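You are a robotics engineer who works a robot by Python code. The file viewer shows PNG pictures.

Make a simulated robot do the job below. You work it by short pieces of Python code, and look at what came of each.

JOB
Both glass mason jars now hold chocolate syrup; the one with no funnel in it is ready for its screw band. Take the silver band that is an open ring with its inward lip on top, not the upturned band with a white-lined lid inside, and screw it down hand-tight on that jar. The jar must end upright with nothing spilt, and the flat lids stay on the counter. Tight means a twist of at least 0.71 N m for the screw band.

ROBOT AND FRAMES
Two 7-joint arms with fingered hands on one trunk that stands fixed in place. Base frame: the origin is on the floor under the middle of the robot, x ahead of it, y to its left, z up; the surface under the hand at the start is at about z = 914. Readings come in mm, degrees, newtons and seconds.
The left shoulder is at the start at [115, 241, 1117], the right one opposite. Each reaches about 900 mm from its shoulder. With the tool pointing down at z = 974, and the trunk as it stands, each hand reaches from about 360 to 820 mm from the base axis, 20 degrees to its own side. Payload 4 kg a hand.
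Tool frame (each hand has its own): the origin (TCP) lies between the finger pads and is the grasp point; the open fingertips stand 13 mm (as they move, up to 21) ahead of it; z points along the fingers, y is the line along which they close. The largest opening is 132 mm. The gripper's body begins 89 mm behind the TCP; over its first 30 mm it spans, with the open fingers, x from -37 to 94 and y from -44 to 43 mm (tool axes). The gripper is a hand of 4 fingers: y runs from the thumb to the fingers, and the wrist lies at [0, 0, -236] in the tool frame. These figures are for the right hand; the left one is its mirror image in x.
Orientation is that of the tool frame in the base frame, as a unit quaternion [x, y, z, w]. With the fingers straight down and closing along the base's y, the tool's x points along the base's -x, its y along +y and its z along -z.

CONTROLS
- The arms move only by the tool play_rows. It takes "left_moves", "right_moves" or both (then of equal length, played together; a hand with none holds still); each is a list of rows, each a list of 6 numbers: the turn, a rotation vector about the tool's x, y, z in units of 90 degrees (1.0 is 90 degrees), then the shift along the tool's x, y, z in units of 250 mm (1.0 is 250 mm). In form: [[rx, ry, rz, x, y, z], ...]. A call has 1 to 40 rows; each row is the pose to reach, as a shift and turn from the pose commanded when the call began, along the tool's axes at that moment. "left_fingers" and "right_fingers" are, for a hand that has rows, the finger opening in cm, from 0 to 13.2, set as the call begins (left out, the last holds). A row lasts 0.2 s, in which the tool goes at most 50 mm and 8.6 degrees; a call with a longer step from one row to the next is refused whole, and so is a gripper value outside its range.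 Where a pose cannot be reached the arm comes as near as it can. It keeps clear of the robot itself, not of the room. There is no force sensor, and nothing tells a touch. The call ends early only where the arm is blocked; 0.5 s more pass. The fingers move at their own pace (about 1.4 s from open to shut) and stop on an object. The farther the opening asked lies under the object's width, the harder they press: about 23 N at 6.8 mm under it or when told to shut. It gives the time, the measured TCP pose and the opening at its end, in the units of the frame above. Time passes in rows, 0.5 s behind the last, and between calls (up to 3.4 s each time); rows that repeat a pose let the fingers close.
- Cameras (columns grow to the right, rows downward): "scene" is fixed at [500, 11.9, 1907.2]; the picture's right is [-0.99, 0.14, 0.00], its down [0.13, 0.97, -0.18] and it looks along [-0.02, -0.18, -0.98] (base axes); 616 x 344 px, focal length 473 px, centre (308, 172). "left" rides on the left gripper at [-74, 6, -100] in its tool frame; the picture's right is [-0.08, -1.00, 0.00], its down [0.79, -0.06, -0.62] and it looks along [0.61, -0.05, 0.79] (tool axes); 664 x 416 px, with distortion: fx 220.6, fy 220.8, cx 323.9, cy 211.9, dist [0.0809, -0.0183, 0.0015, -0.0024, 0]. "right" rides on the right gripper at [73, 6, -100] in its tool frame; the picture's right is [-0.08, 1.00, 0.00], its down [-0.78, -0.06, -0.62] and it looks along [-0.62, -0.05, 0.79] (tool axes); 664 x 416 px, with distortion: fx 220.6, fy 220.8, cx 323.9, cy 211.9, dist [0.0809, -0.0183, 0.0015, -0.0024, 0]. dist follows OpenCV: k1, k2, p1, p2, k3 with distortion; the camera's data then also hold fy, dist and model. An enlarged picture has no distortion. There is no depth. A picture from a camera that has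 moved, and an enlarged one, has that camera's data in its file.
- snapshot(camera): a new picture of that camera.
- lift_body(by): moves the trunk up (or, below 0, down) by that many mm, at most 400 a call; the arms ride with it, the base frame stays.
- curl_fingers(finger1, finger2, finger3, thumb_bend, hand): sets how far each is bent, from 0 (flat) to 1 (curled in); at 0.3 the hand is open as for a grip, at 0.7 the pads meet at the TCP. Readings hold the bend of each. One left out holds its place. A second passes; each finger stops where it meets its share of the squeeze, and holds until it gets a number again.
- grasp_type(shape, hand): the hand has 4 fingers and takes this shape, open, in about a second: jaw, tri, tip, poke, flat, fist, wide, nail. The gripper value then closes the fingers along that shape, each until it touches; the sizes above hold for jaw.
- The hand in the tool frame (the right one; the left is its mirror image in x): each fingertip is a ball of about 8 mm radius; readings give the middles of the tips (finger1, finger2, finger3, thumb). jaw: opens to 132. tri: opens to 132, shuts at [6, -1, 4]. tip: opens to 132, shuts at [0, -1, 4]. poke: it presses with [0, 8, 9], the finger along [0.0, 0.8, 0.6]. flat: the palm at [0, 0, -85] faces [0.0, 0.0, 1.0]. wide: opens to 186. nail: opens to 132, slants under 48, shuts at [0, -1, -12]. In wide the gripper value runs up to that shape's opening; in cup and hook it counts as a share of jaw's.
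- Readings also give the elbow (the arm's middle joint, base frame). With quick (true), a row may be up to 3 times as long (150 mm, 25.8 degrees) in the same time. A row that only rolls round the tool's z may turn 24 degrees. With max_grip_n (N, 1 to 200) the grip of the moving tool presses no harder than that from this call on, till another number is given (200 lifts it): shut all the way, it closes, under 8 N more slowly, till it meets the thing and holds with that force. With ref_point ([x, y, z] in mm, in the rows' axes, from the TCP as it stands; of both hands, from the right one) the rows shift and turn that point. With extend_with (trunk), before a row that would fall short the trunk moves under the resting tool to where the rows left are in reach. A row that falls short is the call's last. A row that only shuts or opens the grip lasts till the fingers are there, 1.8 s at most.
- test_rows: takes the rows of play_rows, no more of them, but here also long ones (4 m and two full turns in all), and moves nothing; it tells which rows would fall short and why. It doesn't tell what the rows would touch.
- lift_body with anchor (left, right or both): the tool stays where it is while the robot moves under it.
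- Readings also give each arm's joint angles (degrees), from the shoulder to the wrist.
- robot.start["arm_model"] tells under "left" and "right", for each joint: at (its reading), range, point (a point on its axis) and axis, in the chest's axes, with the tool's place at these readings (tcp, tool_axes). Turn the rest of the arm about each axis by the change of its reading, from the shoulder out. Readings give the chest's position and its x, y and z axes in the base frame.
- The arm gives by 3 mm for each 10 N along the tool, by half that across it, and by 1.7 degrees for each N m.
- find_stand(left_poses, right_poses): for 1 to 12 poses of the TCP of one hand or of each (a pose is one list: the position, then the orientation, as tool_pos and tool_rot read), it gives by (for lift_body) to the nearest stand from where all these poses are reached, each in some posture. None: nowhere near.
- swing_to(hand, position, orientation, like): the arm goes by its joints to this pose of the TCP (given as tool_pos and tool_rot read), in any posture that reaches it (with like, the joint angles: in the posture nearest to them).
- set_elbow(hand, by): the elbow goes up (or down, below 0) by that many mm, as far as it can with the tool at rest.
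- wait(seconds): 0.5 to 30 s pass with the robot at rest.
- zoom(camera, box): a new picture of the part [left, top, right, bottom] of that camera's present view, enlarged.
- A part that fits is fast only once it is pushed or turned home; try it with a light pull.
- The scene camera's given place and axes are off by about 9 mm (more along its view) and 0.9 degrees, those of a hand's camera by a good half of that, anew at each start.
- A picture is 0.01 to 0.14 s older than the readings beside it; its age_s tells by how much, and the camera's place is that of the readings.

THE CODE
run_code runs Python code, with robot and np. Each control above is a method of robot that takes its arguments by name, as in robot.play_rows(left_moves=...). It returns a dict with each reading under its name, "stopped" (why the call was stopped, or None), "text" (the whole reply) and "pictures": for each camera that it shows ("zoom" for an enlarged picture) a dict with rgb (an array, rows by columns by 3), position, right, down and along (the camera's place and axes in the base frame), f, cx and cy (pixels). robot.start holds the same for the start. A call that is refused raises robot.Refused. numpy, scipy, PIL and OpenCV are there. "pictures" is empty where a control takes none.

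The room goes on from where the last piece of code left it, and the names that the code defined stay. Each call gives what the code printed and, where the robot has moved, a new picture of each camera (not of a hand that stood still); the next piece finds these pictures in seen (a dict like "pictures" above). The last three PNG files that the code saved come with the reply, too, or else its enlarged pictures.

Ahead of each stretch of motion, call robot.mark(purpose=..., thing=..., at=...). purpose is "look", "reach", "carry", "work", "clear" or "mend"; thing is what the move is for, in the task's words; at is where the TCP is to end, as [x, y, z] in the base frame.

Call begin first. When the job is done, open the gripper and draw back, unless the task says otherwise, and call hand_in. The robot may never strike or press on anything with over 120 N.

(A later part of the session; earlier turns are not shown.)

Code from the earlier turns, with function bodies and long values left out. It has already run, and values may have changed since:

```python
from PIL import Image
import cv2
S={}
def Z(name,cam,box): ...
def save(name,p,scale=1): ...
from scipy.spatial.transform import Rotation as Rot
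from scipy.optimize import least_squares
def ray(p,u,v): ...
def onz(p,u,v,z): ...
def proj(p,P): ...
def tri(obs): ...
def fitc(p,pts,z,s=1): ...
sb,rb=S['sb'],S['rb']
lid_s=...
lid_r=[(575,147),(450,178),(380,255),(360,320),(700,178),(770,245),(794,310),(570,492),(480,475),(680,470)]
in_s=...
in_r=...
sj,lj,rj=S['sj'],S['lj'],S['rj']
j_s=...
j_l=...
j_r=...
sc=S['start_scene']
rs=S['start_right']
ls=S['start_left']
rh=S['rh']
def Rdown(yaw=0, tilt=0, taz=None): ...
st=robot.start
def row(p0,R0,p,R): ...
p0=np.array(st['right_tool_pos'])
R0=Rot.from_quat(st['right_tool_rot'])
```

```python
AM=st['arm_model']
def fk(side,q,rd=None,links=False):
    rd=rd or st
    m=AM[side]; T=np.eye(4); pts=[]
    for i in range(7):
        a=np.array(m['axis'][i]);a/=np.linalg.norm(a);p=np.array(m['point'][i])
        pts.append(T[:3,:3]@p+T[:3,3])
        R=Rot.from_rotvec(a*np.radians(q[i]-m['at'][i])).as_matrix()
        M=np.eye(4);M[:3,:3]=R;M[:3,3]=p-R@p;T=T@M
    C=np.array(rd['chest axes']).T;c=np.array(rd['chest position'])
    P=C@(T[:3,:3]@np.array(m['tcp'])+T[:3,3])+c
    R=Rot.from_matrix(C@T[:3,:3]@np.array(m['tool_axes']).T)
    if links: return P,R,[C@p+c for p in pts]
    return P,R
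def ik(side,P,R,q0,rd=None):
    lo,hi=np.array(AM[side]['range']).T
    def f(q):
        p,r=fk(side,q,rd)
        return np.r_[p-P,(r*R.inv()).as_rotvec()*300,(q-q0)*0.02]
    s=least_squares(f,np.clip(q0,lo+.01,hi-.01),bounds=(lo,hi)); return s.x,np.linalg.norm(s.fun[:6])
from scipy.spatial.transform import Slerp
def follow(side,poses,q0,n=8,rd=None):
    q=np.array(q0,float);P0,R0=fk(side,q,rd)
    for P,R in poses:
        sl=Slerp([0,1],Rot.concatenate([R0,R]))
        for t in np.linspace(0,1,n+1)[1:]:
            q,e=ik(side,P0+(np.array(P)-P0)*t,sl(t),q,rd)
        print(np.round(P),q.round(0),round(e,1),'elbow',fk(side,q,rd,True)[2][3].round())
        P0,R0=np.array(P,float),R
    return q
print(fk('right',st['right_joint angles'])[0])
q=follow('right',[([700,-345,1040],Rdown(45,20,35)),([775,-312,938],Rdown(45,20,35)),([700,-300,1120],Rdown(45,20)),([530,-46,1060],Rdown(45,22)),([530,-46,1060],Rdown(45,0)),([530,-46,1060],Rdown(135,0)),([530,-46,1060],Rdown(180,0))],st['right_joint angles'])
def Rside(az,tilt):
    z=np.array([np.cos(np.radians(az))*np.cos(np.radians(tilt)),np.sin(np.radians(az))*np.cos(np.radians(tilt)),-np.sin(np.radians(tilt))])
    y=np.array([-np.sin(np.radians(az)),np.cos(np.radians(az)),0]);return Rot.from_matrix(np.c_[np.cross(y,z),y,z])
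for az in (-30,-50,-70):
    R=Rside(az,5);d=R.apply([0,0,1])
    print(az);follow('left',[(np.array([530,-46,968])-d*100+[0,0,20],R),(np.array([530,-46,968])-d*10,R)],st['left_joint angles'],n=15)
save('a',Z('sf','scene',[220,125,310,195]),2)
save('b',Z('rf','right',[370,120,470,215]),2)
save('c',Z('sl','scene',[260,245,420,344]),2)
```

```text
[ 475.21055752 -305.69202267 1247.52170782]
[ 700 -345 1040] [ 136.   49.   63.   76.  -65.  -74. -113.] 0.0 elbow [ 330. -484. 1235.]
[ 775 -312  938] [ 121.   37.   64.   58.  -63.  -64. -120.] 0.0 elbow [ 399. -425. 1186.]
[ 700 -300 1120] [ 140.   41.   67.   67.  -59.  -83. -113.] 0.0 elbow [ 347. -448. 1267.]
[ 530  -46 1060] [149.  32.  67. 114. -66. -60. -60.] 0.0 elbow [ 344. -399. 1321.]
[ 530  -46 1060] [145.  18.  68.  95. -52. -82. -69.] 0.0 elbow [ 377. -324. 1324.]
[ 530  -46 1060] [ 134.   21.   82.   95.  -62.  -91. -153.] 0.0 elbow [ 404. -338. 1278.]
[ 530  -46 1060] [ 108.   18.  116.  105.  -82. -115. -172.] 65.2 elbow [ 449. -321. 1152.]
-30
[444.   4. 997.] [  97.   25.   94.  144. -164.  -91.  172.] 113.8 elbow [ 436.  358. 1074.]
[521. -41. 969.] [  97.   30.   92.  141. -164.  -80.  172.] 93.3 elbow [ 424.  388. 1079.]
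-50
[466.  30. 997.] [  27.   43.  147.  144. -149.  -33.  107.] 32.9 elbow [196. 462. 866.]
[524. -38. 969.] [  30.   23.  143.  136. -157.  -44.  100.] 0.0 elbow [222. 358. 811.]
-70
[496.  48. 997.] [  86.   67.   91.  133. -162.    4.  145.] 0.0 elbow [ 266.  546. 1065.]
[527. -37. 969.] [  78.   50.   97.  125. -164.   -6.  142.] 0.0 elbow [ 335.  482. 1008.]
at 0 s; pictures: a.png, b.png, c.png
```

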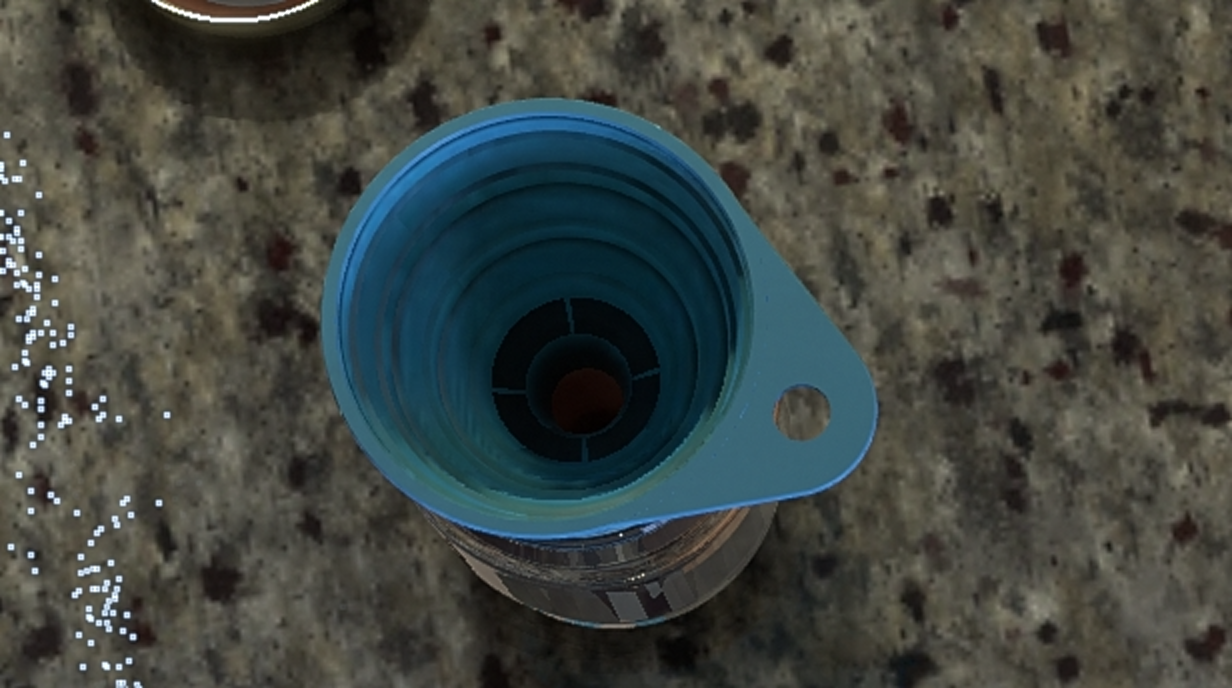

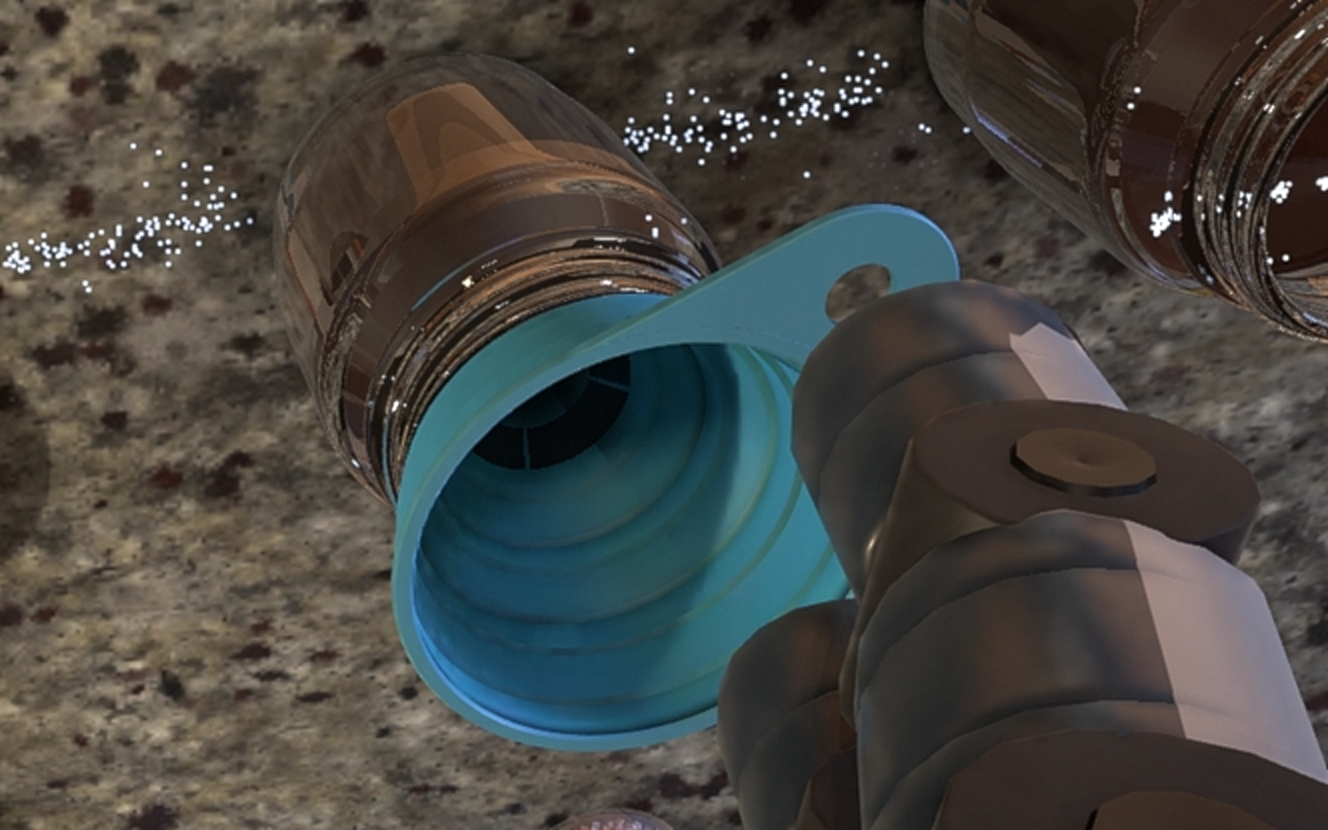

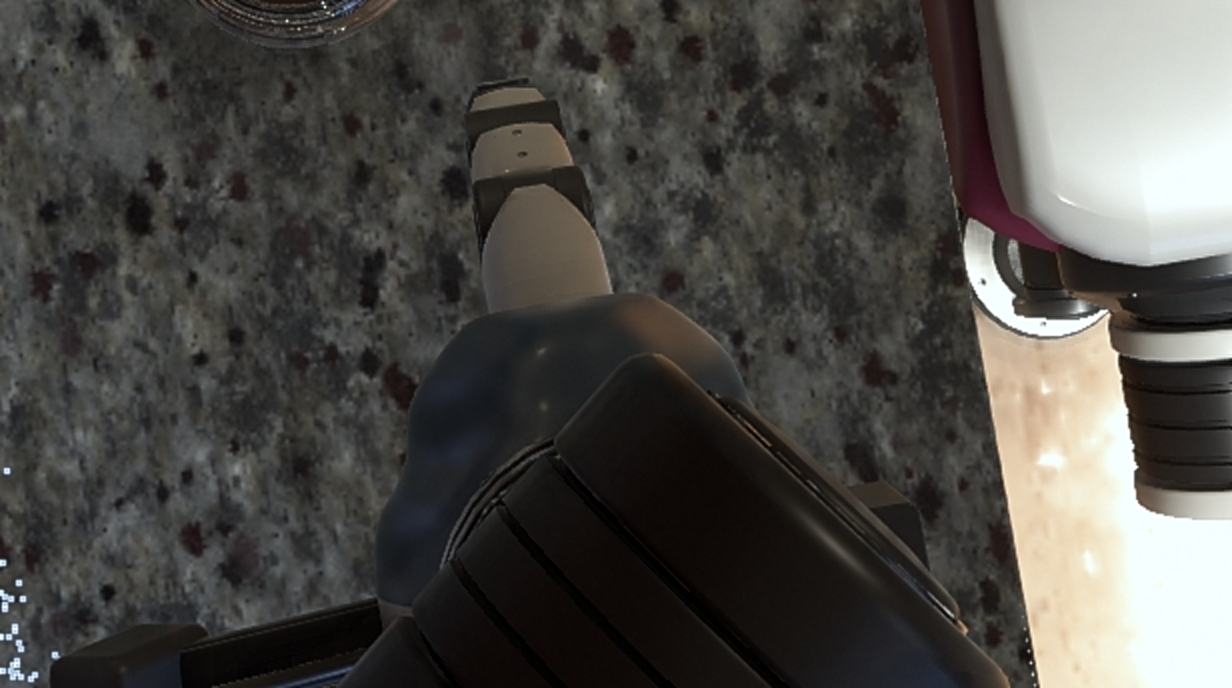

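```python
sf,rf=S['sf'],S['rf']
f_s=[(550,98),(420,145),(340,240),(323,330),(370,460),(480,528),(560,537),(660,128),(720,185)]
f_r=[(395,560),(400,620),(440,690),(520,738),(600,750),(690,735),(410,480),(460,420)]
for z in (1070,1080,1090): print(z,fitc(sf,f_s,z,2)[0],fitc(rf,f_r,z,2)[0],onz(sf,803/2,412/2,z).round(),onz(rf,858/2,295/2,z).round())
for nm,(u,v) in dict(red=(545,660),wood=(672,600),redrim=(565,440),woodrim=(665,400)).items():
    print(nm,[onz(rh,u/2,v/2,z).round() for z in (1100,1150,1180,1200,1220)])
print('scale',onz(ls,125,115,935).round(),onz(ls,0,110,935).round(),onz(ls,55,0,935).round())
def path(p0,R0,way,step=40,ang=7.5):
    # smooth path through waypoints [(P,R)], as a list of poses
    from scipy.interpolate import PchipInterpolator
    Ps=np.array([p0]+[w[0] for w in way],float);Rs=Rot.concatenate([R0]+[w[1] for w in way])
    c=[0]
    for i in range(len(way)):
        c.append(c[-1]+max(np.linalg.norm(Ps[i+1]-Ps[i])/step,np.degrees((Rs[i].inv()*Rs[i+1]).magnitude())/ang,1e-3))
    c=np.array(c);n=int(np.ceil(c[-1]))
    t=np.linspace(0,c[-1],n+1)[1:];t[-1]=c[-1]
    P=PchipInterpolator(c,Ps)(t);R=Slerp(c,Rs)(t)
    return [(P[i],R[i]) for i in range(n)]
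CMD={s:(np.array(st[s+'_tool_pos'],float),Rot.from_quat(st[s+'_tool_rot'])) for s in ('left','right')}
def rows(side,poses): 
    p0,R0=CMD[side]; return [row(p0,R0,p,R) for p,R in poses]
for az in (-50,-60,-70,-80,-90):
    R=Rside(az,5);d=R.apply([0,0,1]);J=np.array([530,-46,968.])
    ps=path(*CMD['left'],[(J-d*110+[0,0,30],R),(J-d*10,R)])
    print(az,len(ps),robot.test_rows(left_moves=rows('left',ps))['text'])
```

```text
1070 [ 565.6 -176.6   41. ] [ 573.2 -178.    43.1] [ 521. -153. 1070.] [ 533. -156. 1070.]
1080 [ 564.8 -174.4   40.5] [ 567.  -182.5   41.5] [ 521. -151. 1080.] [ 528. -162. 1080.]
1090 [ 564.  -172.1   40.1] [ 560.7 -186.9   40. ] [ 520. -149. 1090.] [ 524. -167. 1090.]
red [array([1098., -361., 1100.]), array([ 957., -349., 1150.]), array([ 872., -341., 1180.]), array([ 816., -336., 1200.]), array([ 759., -331., 1220.])]
wood [array([1014., -278., 1100.]), array([ 889., -282., 1150.]), array([ 815., -285., 1180.]), array([ 765., -287., 1200.]), array([ 716., -289., 1220.])]
redrim [array([ 831., -329., 1100.]), array([ 744., -323., 1150.]), array([ 692., -319., 1180.]), array([ 657., -317., 1200.]), array([ 622., -315., 1220.])]
woodrim [array([ 801., -281., 1100.]), array([ 720., -285., 1150.]), array([ 671., -287., 1180.]), array([ 639., -289., 1200.]), array([ 606., -290., 1220.])]
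scale [435. 392. 935.] [425. 558. 935.] [554. 410. 935.]
-50 16 left hand would fall short: row 8, 9, 10, 11, 12, 13, 14, 15, 16 (row 8: joint 4 at its end (1 is at the shoulder); short by 17.0 mm and 8.0 degrees; another posture of the arm reaches the last pose; with extend_with the robot looks for a place from which the rows are in reach)
left fingertips at the last pose, as now bent (base frame): [[584.0, 3.0, 990.0], [583.0, 5.0, 967.0], [582.0, 6.0, 944.0], [468.0, -91.0, 967.0]]
-60 17 left hand would fall short: row 9, 10, 11, 12, 13, 14, 15, 16, 17 (row 9: joint 4 at its end (1 is at the shoulder); short by 12.0 mm and 6.0 degrees; another posture of the arm reaches the last pose; with extend_with the robot looks for a place from which the rows are in reach)
left fingertips at the last pose, as now bent (base frame): [[592.0, -7.0, 990.0], [591.0, -5.0, 967.0], [590.0, -3.0, 944.0], [461.0, -79.0, 967.0]]
-70 17 every row is in reach
left fingertips at the last pose, as now bent (base frame): [[598.0, -18.0, 990.0], [598.0, -16.0, 967.0], [597.0, -14.0, 944.0], [456.0, -67.0, 967.0]]
-80 18 every row is in reach
left fingertips at the last pose, as now bent (base frame): [[602.0, -31.0, 990.0], [602.0, -29.0, 967.0], [601.0, -27.0, 944.0], [454.0, -54.0, 967.0]]
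-90 19 every row is in reach
left fingertips at the last pose, as now bent (base frame): [[604.0, -43.0, 990.0], [604.0, -41.0, 967.0], [604.0, -39.0, 944.0], [454.0, -40.0, 967.0]]
at 0 s; pictures: scene
```

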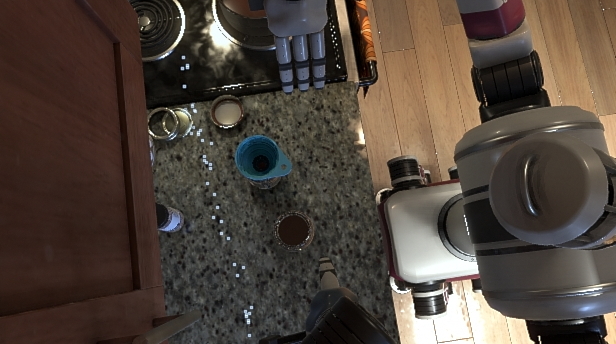

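```python
pot_r=[(172,250),(190,200),(240,180),(330,205),(430,290),(452,360),(420,403),(340,410),(230,350)]
for z in (1000,1030,1060,1090): print(z,fitc(rs,pot_r,z,2)[0], [onz(sc,u/2,v/2,z).round() for u,v in [(442,5),(470,30),(520,38)]])
print('burner',fitc(rs,[(265,172),(330,132),(420,160),(490,230),(508,290),(470,362)],930,2))
save('a',Z('sp','scene',[195,0,315,67]),2)
```

```text
1000 [ 542.7 -574.1   95.7] [array([ 608., -530., 1000.]), array([ 582., -498., 1000.]), array([ 532., -482., 1000.])]
1030 [ 530.4 -550.4   87.4] [array([ 604., -512., 1030.]), array([ 580., -482., 1030.]), array([ 531., -466., 1030.])]
1060 [ 518.1 -526.7   79.2] [array([ 601., -495., 1060.]), array([ 577., -465., 1060.]), array([ 530., -450., 1060.])]
1090 [ 505.8 -503.    70.9] [array([ 597., -477., 1090.]), array([ 574., -448., 1090.]), array([ 529., -433., 1090.])]
burner (array([ 531. , -546.1,  103.8]), array([-1.1,  1.1,  0.2,  0.3, -1.4,  0.9]))
at 0 s; pictures: a.png
```

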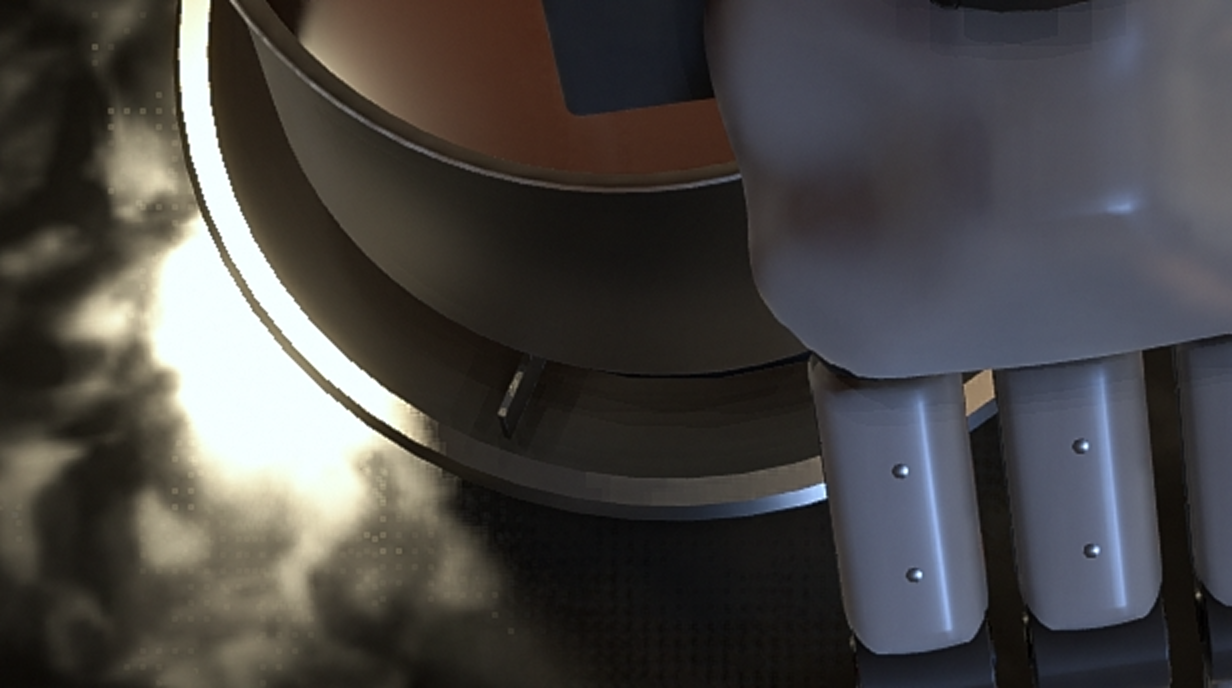

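```python
LOG=[]
def play(left=None,right=None,**kw):
    a={}
    if left is not None: a['left_moves']=rows('left',left)
    if right is not None: a['right_moves']=rows('right',right)
    r=robot.play_rows(**a,**kw)
    for s,ps in (('left',left),('right',right)):
        if ps is None: continue
        if r['stopped'] is None: CMD[s]=(np.array(ps[-1][0],float),ps[-1][1])
        else: CMD[s]=(np.array(r[s+'_tool_pos'],float),Rot.from_quat(r[s+'_tool_rot']))
        e=(Rot.from_quat(r[s+'_tool_rot'])*ps[-1][1].inv()).as_rotvec(degrees=True)
        print(s,'err',(np.array(r[s+'_tool_pos'])-ps[-1][0]).round(1),e.round(2))
    LOG.append(r); print(r['text']); return r
H=np.array([745,-343,1015.]);RH=Rdown(50,22)
ps=path(*CMD['right'],[([600,-345,1105],Rdown(28,13)),([685,-352,1042],Rdown(42,19)),(H,RH)])
print(len(ps),robot.test_rows(right_moves=rows('right',ps))['text'])
robot.mark(purpose='reach',thing='silver screw band',at=[772,-315,938])
r=robot.grasp_type(shape='tip',hand='right');print(r['text'])
r=play(right=ps,right_fingers=9.0)
```

```text
10 every row is in reach
right fingertips at the last pose, as now bent (base frame): [[676.0, -312.0, 1002.0], [690.0, -295.0, 1011.0], [704.0, -279.0, 1019.0], [804.0, -391.0, 1012.0]]
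time_s: 0.9
left_tool_pos: [482.0, 103.1, 1194.5]
left_tool_rot: [0.0, 1.0, 0.0, 0.0]
left_opening: 131.9
left_shape: jaw
left_bend: [0.3, 0.3, 0.3, 0.3]
left_fingertips: [[-22.8, 73.7, 4.7], [0.1, 74.9, 5.0], [22.3, 74.2, 4.9], [-0.1, -75.7, 4.1]]
left_joint angles: [169.6, 20.7, 54.8, 92.3, -32.0, -89.1, 141.1]
left_elbow: [268.6, 336.3, 1408.5]
right_tool_pos: [474.7, -303.0, 1247.9]
right_tool_rot: [0.001, 1.0, 0.0, 0.0]
right_opening: 131.9
right_shape: tip
right_bend: [0.07, 0.3, 0.07, 0.25]
right_fingertips: [[23.0, 96.2, -6.2], [0.2, 74.5, 4.7], [-22.6, 95.4, -6.2], [0.4, -75.5, 4.2]]
right_joint angles: [169.6, 45.4, 60.3, 87.8, -47.8, -112.0, -51.0]
right_elbow: [239.3, -466.3, 1347.4]
trunk travel left (down, up): [-133.0, 218.0]
chest position: [95.7, -0.8, 1121.8]
chest axes: [[0.9678, 0.0, -0.2516], [0.0, 1.0, 0.0], [0.2516, 0.0, 0.9678]]
right err [ 1.8 -3.  -0.4] [-0.01  0.37  0.05]
time_s: 3.4
left_tool_pos: [482.7, 101.4, 1193.8]
left_tool_rot: [0.0, 1.0, 0.0, 0.0]
left_opening: 131.9
left_shape: jaw
left_bend: [0.3, 0.3, 0.3, 0.3]
left_fingertips: [[-22.8, 73.7, 4.7], [0.1, 74.9, 5.0], [22.3, 74.2, 4.9], [-0.1, -75.7, 4.1]]
left_joint angles: [169.1, 20.6, 54.6, 92.4, -32.1, -88.7, 141.0]
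left_elbow: [271.1, 338.6, 1409.8]
right_tool_pos: [746.8, -346.0, 1014.6]
right_tool_rot: [-0.415, 0.89, 0.082, 0.17]
right_opening: 90.5
right_shape: tip
right_bend: [0.01, 0.43, 0.01, 0.43]
right_fingertips: [[23.4, 102.6, -12.0], [0.2, 53.5, 5.3], [-23.2, 101.6, -12.0], [0.6, -54.6, 3.5]]
right_joint angles: [126.2, 41.1, 66.4, 55.2, -57.6, -75.7, -130.5]
right_elbow: [374.6, -445.3, 1215.8]
right joints allow a turn about the tool's z of: [340.0, -40.0]
trunk travel left (down, up): [-133.0, 218.0]
chest position: [94.4, 0.1, 1125.1]
chest axes: [[0.9692, -0.0001, -0.2461], [0.0, 1.0, -0.0001], [0.2461, 0.0, 0.9692]]
at 3 s; pictures: scene, right
```

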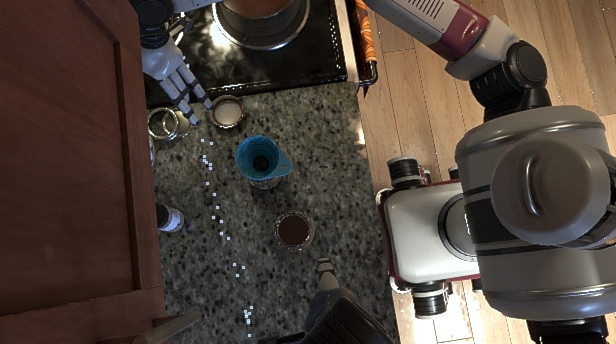

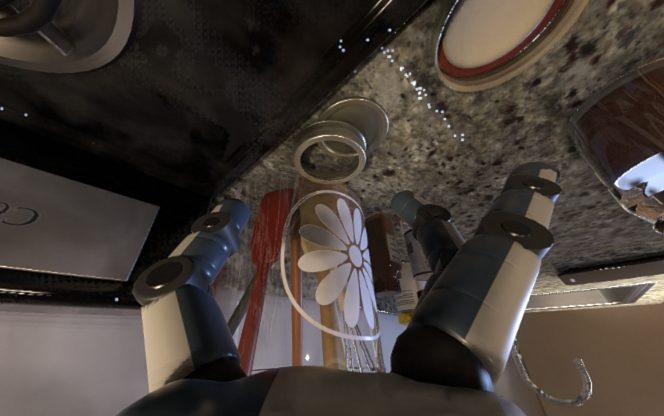

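```python
r=robot.snapshot(camera='right');S['h_right']=r['pictures']['right'];print(r['text']); RD1=r
print({k:v for k,v in S['h_right'].items() if k!='rgb'})
save('a',Z('hb','right',[270,90,410,195]),2)
save('b',Z('hw','right',[190,0,520,220]),2)
save('c',Z('hs','scene',[120,40,240,150]),2)
```

```text
taken
{'position': array([ 674. , -423.4, 1079.6]), 'right': array([-0.7175,  0.6958,  0.0308]), 'down': array([0.37  , 0.3433, 0.8632]), 'along': array([ 0.5901,  0.6308, -0.5038]), 'f': 220.6, 'cx': 323.9, 'cy': 211.9, 'fy': 220.8, 'dist': array([ 0.0809, -0.0183,  0.0015, -0.0024,  0.    ]), 'model': 'radial', 'age_s': 0.05}
at 3 s; pictures: a.png, b.png, c.png
```

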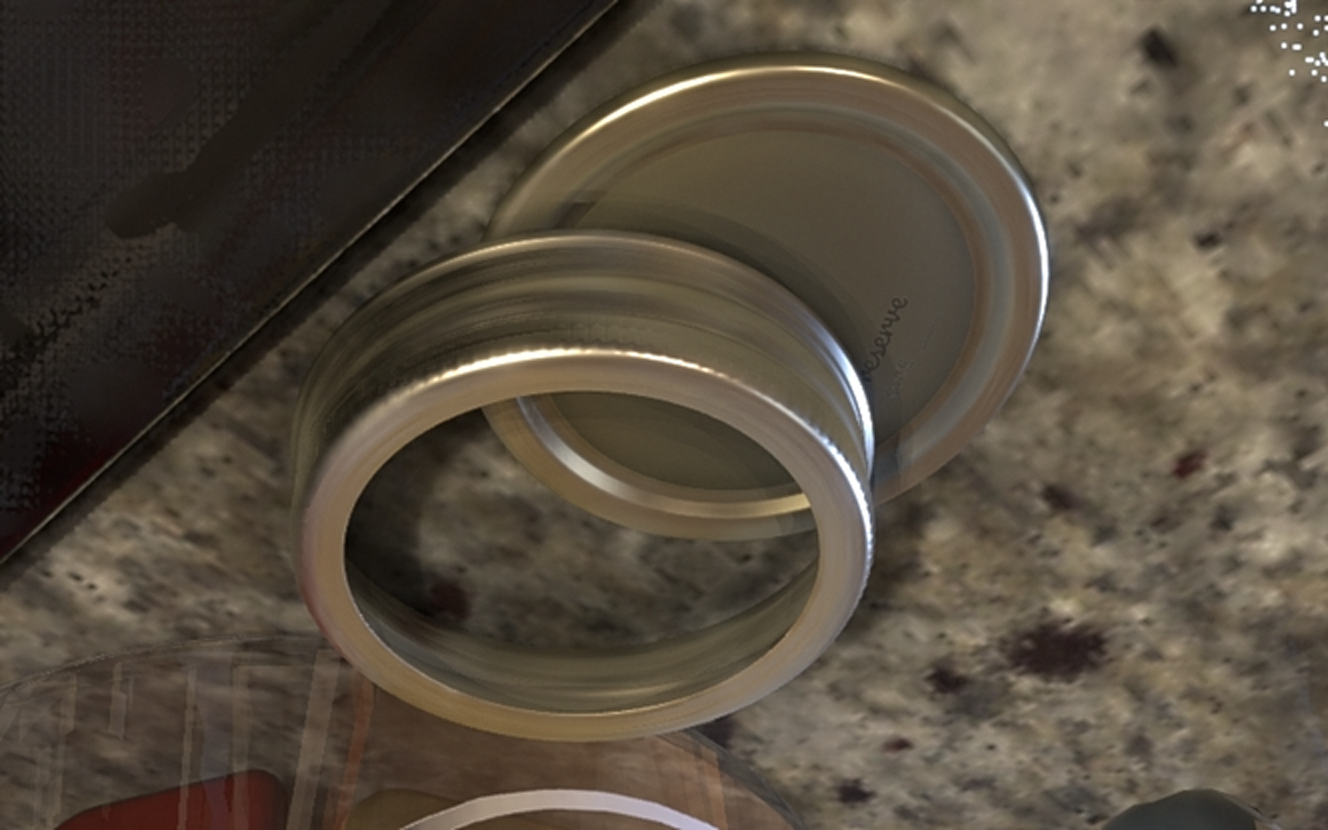

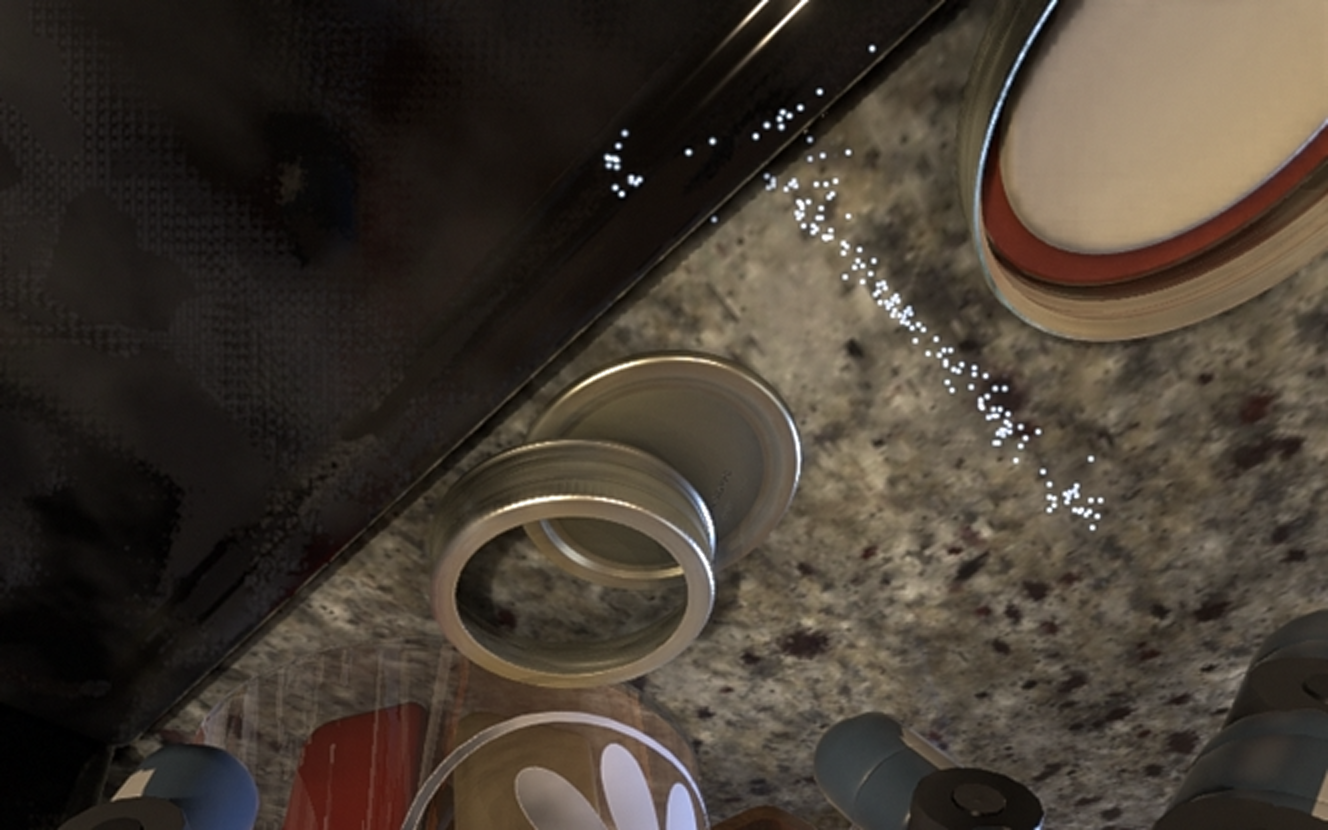

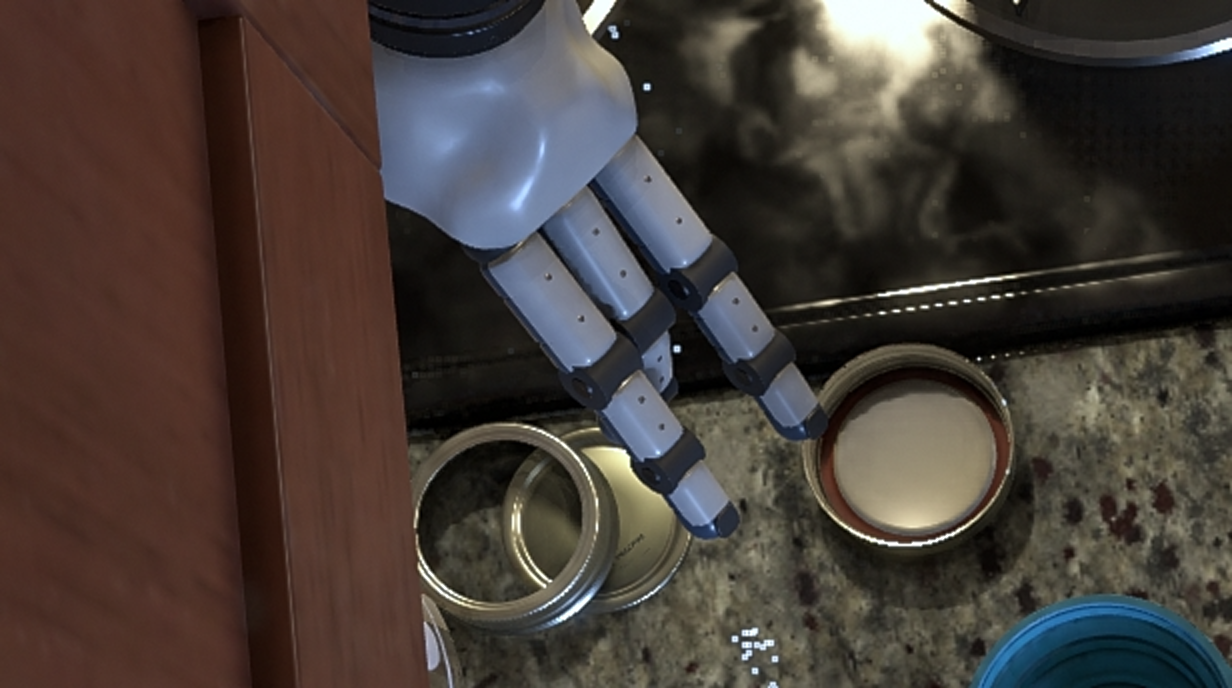

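```python
Z('s1','scene',[160,100,300,180]);Z('s2','scene',[160,170,300,250]);Z('s3','scene',[260,80,400,160]);Z('s4','scene',[260,160,400,240]);Z('s5','scene',[200,240,340,320])
Z('hx','right',[400,60,620,200]);Z('l1','left',[200,0,460,170]);Z('l2','left',[400,0,660,190])
CAM={n:('scene' if n[0]=='s' else 'left' if n[0]=='l' else 'right') for n in S if not n.startswith('start')}
CAM.update(start_scene='scene',start_left='left',start_right='right')
def ortho(p,x0,x1,y0,y1,z=914,res=0.5):
    xs=np.arange(x0,x1,res);ys=np.arange(y0,y1,res);X,Y=np.meshgrid(xs,ys)
    P=np.c_[X.ravel(),Y.ravel(),np.full(X.size,z)]
    uv=proj(p,P).astype(np.float32);front=((P-p['position'])@p['along'])/np.linalg.norm(P-p['position'],axis=1)>0.45
    g=cv2.cvtColor(p['rgb'],cv2.COLOR_RGB2GRAY).astype(np.float32)
    h,w=g.shape;m=(uv[:,0]>1)&(uv[:,0]<w-2)&(uv[:,1]>1)&(uv[:,1]<h-2)&front
    o=cv2.remap(g,(uv[:,0]-.5).reshape(X.shape),(uv[:,1]-.5).reshape(X.shape),cv2.INTER_LINEAR)
    o=np.log(o+10);o=cv2.GaussianBlur(o,(0,0),1.5)-cv2.GaussianBlur(o,(0,0),12)
    return o,m.reshape(X.shape)
BX=(350,860,-350,200)
OR={}
def getO(n):
    if n not in OR: OR[n]=ortho(S[n],*BX)
    return OR[n]
def match(a,b,hs=28,sr=40,thr=0.72,stp=36):
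    A,ma=getO(a);B,mb=getO(b);out=[]
    for i in range(hs+sr,A.shape[0]-hs-sr,stp):
        for j in range(hs+sr,A.shape[1]-hs-sr,stp):
            if not ma[i-hs:i+hs+1,j-hs:j+hs+1].all() or not mb[i,j]: continue
            c=cv2.matchTemplate(B[i-hs-sr:i+hs+sr+1,j-hs-sr:j+hs+sr+1],A[i-hs:i+hs+1,j-hs:j+hs+1],cv2.TM_CCOEFF_NORMED)
            k,l=np.unravel_index(c.argmax(),c.shape)
            if c[k,l]<thr or min(k,l)<1 or max(k,l)>2*sr-1: continue
            i2,j2=i+k-sr,j+l-sr
            if not mb[i2-hs:i2+hs+1,j2-hs:j2+hs+1].all(): continue
            c2=c.copy();c2[max(0,k-8):k+9,max(0,l-8):l+9]=-1
            if c2.max()>c[k,l]-0.2: continue
            dk=.5*(c[k-1,l]-c[k+1,l])/(c[k-1,l]-2*c[k,l]+c[k+1,l]);dl=.5*(c[k,l-1]-c[k,l+1])/(c[k,l-1]-2*c[k,l]+c[k,l+1])
            Pa=np.array([BX[0]+j*.5,BX[2]+i*.5,914]);Pb=np.array([BX[0]+(j2+dl)*.5,BX[2]+(i2+dk)*.5,914])
            out.append((a,b,Pa,Pb))
    return out
M=[]
for a in ['rw','rf','rj','rb','rh','start_right','hw','hx','l1','l2','lj']:
    for b in ['s1','s2','s3','s4','s5']+(['rw','rb','rf'] if a in('hw','hx') else []):
        m=match(a,b)
        if len(m)>1:
            d=np.array([x[3]-x[2] for x in m]);print(a,b,len(m),np.median(d,0)[:2].round(1),d.std(0)[:2].round(1));M+=m
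```

```text
rw s1 32 [-9.2  2.5] [0.9 1.1]
rw s2 13 [-10.7   4.6] [0.8 0.4]
rw s5 6 [-17.7   5.9] [0.2 0.3]
rf s1 17 [-9.9  2. ] [0.8 0.9]
rf s2 3 [-10.9   4. ] [0.1 0.3]
rj s4 3 [-15.3   1.5] [0.3 0.3]
rj s5 7 [-19.2   4.1] [1.  0.5]
rb s1 13 [-8.2  3.1] [0.5 0.5]
rh s1 9 [-8.5  3.3] [0.5 0.4]
rh s2 11 [-10.7   4.6] [0.8 0.2]
start_right s1 52 [-10.4   0.7] [1.2 1.9]
start_right s2 16 [-11.3   4.2] [1.9 1.5]
start_right s3 58 [-12.9  -2.5] [1.3 1.1]
start_right s4 48 [-16.4   0.7] [1.2 0.8]
start_right s5 12 [-18.2   5.3] [0.7 0.8]
hw s1 25 [-9.3 -9. ] [0.8 1.5]
hw s2 15 [-11.5  -9.9] [0.9 1. ]
hw rw 50 [ -0.3 -11.8] [0.3 0.7]
hw rb 15 [ -0.5 -11.5] [0.2 0.5]
hw rf 22 [ -0.4 -12. ] [0.2 0.7]
hx s1 17 [-10.2  -9.7] [0.7 0.5]
hx s2 10 [-11.5 -10. ] [0.8 1.5]
hx rw 28 [ -0.3 -11.9] [0.2 0.6]
hx rf 27 [ -0.4 -12. ] [0.2 0.6]
l1 s4 19 [-2.8  6.1] [0.7 0.7]
l1 s5 26 [-7.2  3.5] [0.8 0.9]
l2 s1 7 [-3.4 13.7] [0.3 1.4]
l2 s2 4 [-6.9  9.4] [0.4 0.7]
l2 s3 47 [-1.3 13.3] [1.3 1.3]
l2 s4 46 [-2.5  7.2] [1.4 1.7]
l2 s5 12 [-6.7  4.1] [1.  0.5]
lj s3 2 [-3.5 10.9] [0.3 0.1]
lj s4 6 [-4.9  9.1] [1.  2.6]
lj s5 4 [-6.9  4. ] [0.5 0.5]
at 3 s; pictures: 046_zoom.png, 047_zoom.png, 048_zoom.png
```

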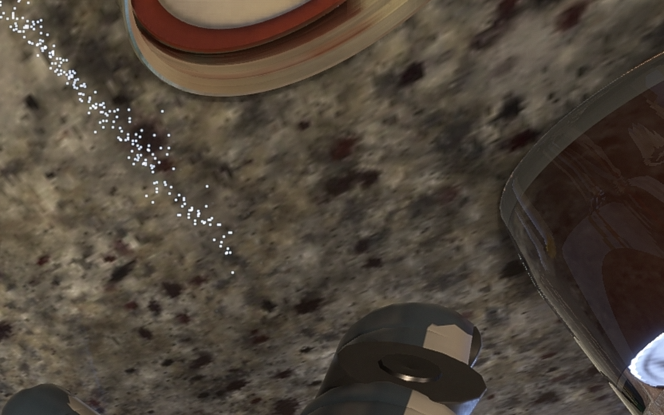

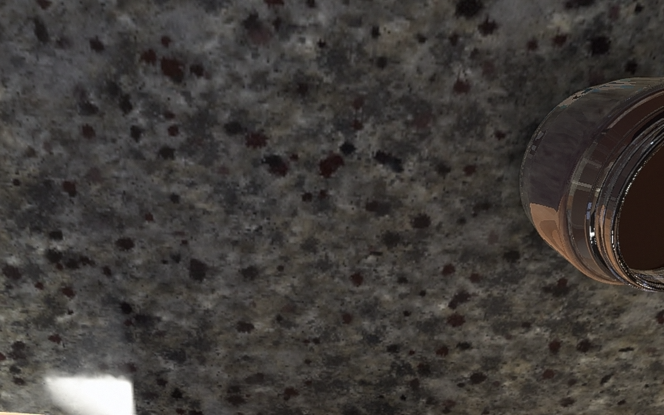

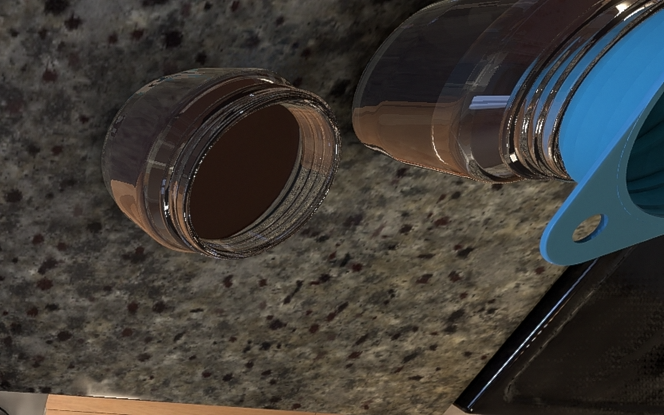

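```python
IDX={'right':0,'left':6,'scene':12}
def camR(p): return np.c_[p['right'],p['down'],p['along']]
def corr(p,cam,x,extra=None):
    e=x[IDX[cam]:IDX[cam]+6];R=camR(p)
    R2=R@Rot.from_rotvec(np.radians(e[3:])).as_matrix();pos=p['position']+R@e[:3]
    if extra is not None:
        R2=Rot.from_rotvec(np.radians(extra[3:])).as_matrix()@R2;pos=pos+extra[:3]
    q=dict(p);q.update(position=pos,right=R2[:,0],down=R2[:,1],along=R2[:,2]);return q
def pack(M):
    G={}
    for a,b,Pa,Pb in M: G.setdefault((a,b),[]).append((Pa,Pb))
    out=[]
    for (a,b),v in G.items():
        v=np.array(v)
        out.append((a,b,np.linalg.solve(camR(S[a]),(v[:,0]-S[a]['position']).T).T,np.linalg.solve(camR(S[b]),(v[:,1]-S[b]['position']).T).T))
    return out
def key(n): return (CAM[n],)+tuple(np.round(S[n]['position'],1))
def bundle(M,extra_res=None,sp=0.4,sr=0.06,nx=0,x0extra=None):
    PK=pack(M);keys=sorted({key(n) for a,b,_,_ in PK for n in (a,b) if CAM[n]!='scene'})
    def ex(n,x):
        if CAM[n]=='scene' or key(n) not in keys: return None
        i=19+6*keys.index(key(n));return x[i:i+6]
    def hit(n,d,x):
        q=corr(S[n],CAM[n],x,ex(n,x));D=d@camR(q).T
        return (q['position']+D*((914+x[18]-q['position'][2])/D[:,2])[:,None])[:,:2]
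    def res(x): return np.concatenate([(hit(a,da,x)-hit(b,db,x)).ravel() for a,b,da,db in PK])
    sig=np.r_[[3]*3,[.35]*3,[3]*3,[.35]*3,[6,6,10],[.6]*3,0.7,np.tile([sp]*3+[sr]*3,len(keys))]
    n=len(sig)
    def f(x):
        r=res(x)/0.4;r=np.sign(r)*np.sqrt(np.log1p(r*r))
        return np.r_[r,x[:n]/sig]
    s=least_squares(lambda x:np.r_[res(x)/1.0,x[:n]/sig],np.zeros(n),loss='soft_l1')
    s=least_squares(f,s.x);x=s.x;sd=np.sqrt(np.diag(np.linalg.inv(s.jac.T@s.jac)))
    print('rms',np.median(np.abs(res(x))).round(2),res(x).std().round(2))
    for c,i in IDX.items(): print(c,x[i:i+6].round(2),sd[i:i+6].round(2))
    print('z',x[18].round(2));print(keys);print(x[19:].reshape(-1,6).round(2))
    return x,(lambda n:corr(S[n],CAM[n],x,ex(n,x)))
X,C=bundle(M)
```

```text
rms 0.08 0.28
right [  2.65  -2.86 -12.43   0.43  -0.06  -0.72] [1.33 0.83 1.63 0.05 0.12 0.11]
left [ 1.18 -5.61 11.48 -0.28 -0.37 -0.19] [0.89 1.15 1.12 0.08 0.11 0.14]
scene [-7.42 -0.14  7.16 -0.15  0.36  0.56] [1.51 1.95 2.86 0.09 0.07 0.16]
z 0.43
[('left', np.float64(556.1), np.float64(108.7), np.float64(1294.1)), ('left', np.float64(556.6), np.float64(108.7), np.float64(1293.9)), ('right', np.float64(400.6), np.float64(-300.1), np.float64(1346.9)), ('right', np.float64(674.0), np.float64(-423.4), np.float64(1079.6))]
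[[-0.15 -0.05  0.06 -0.01  0.03  0.  ]
 [ 0.11  0.02 -0.28  0.03 -0.02 -0.  ]
 [-0.06  0.27  0.06 -0.05 -0.03  0.01]
 [ 0.07 -0.24  0.03 -0.01  0.05  0.02]]
at 3 s; pictures: none, as the robot has not moved
```

```python
def tips(r,side): return np.array(r[side+'_tool_pos'])+Rot.from_quat(r[side+'_tool_rot']).apply(r[side+'_fingertips'])
def ball(p,c,rad):
    d=c-p['position'];L=np.linalg.norm(d);d/=L;a=np.cross(d,[0.3,0.2,1]);a/=np.linalg.norm(a);b=np.cross(d,a)
    t=np.linspace(0,2*np.pi,60)[:,None];k=np.sqrt(1-(rad/L)**2)
    return c-d*rad*rad/L+rad*k*(np.cos(t)*a+np.sin(t)*b)
def circ(c,rad,n=(0,0,1),N=120):
    n=np.array(n,float);n/=np.linalg.norm(n);a=np.cross(n,[0,1,0]);a/=np.linalg.norm(a);b=np.cross(n,a)
    t=np.linspace(0,2*np.pi,N)[:,None];return np.array(c)+rad*(np.cos(t)*a+np.sin(t)*b)
def draw(name,p,curves,scale=2,gain=1.0):
    im=cv2.resize(p['rgb'],None,fx=scale,fy=scale,interpolation=cv2.INTER_CUBIC)
    im=(255*(im/255.)**(1/gain)).astype(np.uint8).copy()
    for q,P,col in curves:
        for u,v in proj(q,P)*scale:
            if 0<=u<im.shape[1] and 0<=v<im.shape[0]: cv2.circle(im,(int(u),int(v)),1,col,-1)
    Image.fromarray(im).save(name+'.png')
T=tips(LOG[-1],'right')
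Z('ht','right',[190,150,450,280]);CAM['ht']='right'
draw('a',S['ht'],[(S['ht'],ball(S['ht'],t,8),(255,0,0)) for t in T]+[(C('ht'),ball(C('ht'),t,8),(0,255,0)) for t in T],gain=1.5)
T=tips(st,'right')
draw('b',S['rw'],[(S['rw'],ball(S['rw'],t,8),(255,0,0)) for t in T]+[(C('rw'),ball(C('rw'),t,8),(0,255,0)) for t in T],gain=1.5)
T=tips(st,'left');n='start_left'
draw('c',S[n],[(S[n],ball(S[n],t,8),(255,0,0)) for t in T]+[(C(n),ball(C(n),t,8),(0,255,0)) for t in T],gain=1.5)
```

```text
at 3 s; pictures: a.png, b.png, c.png
```

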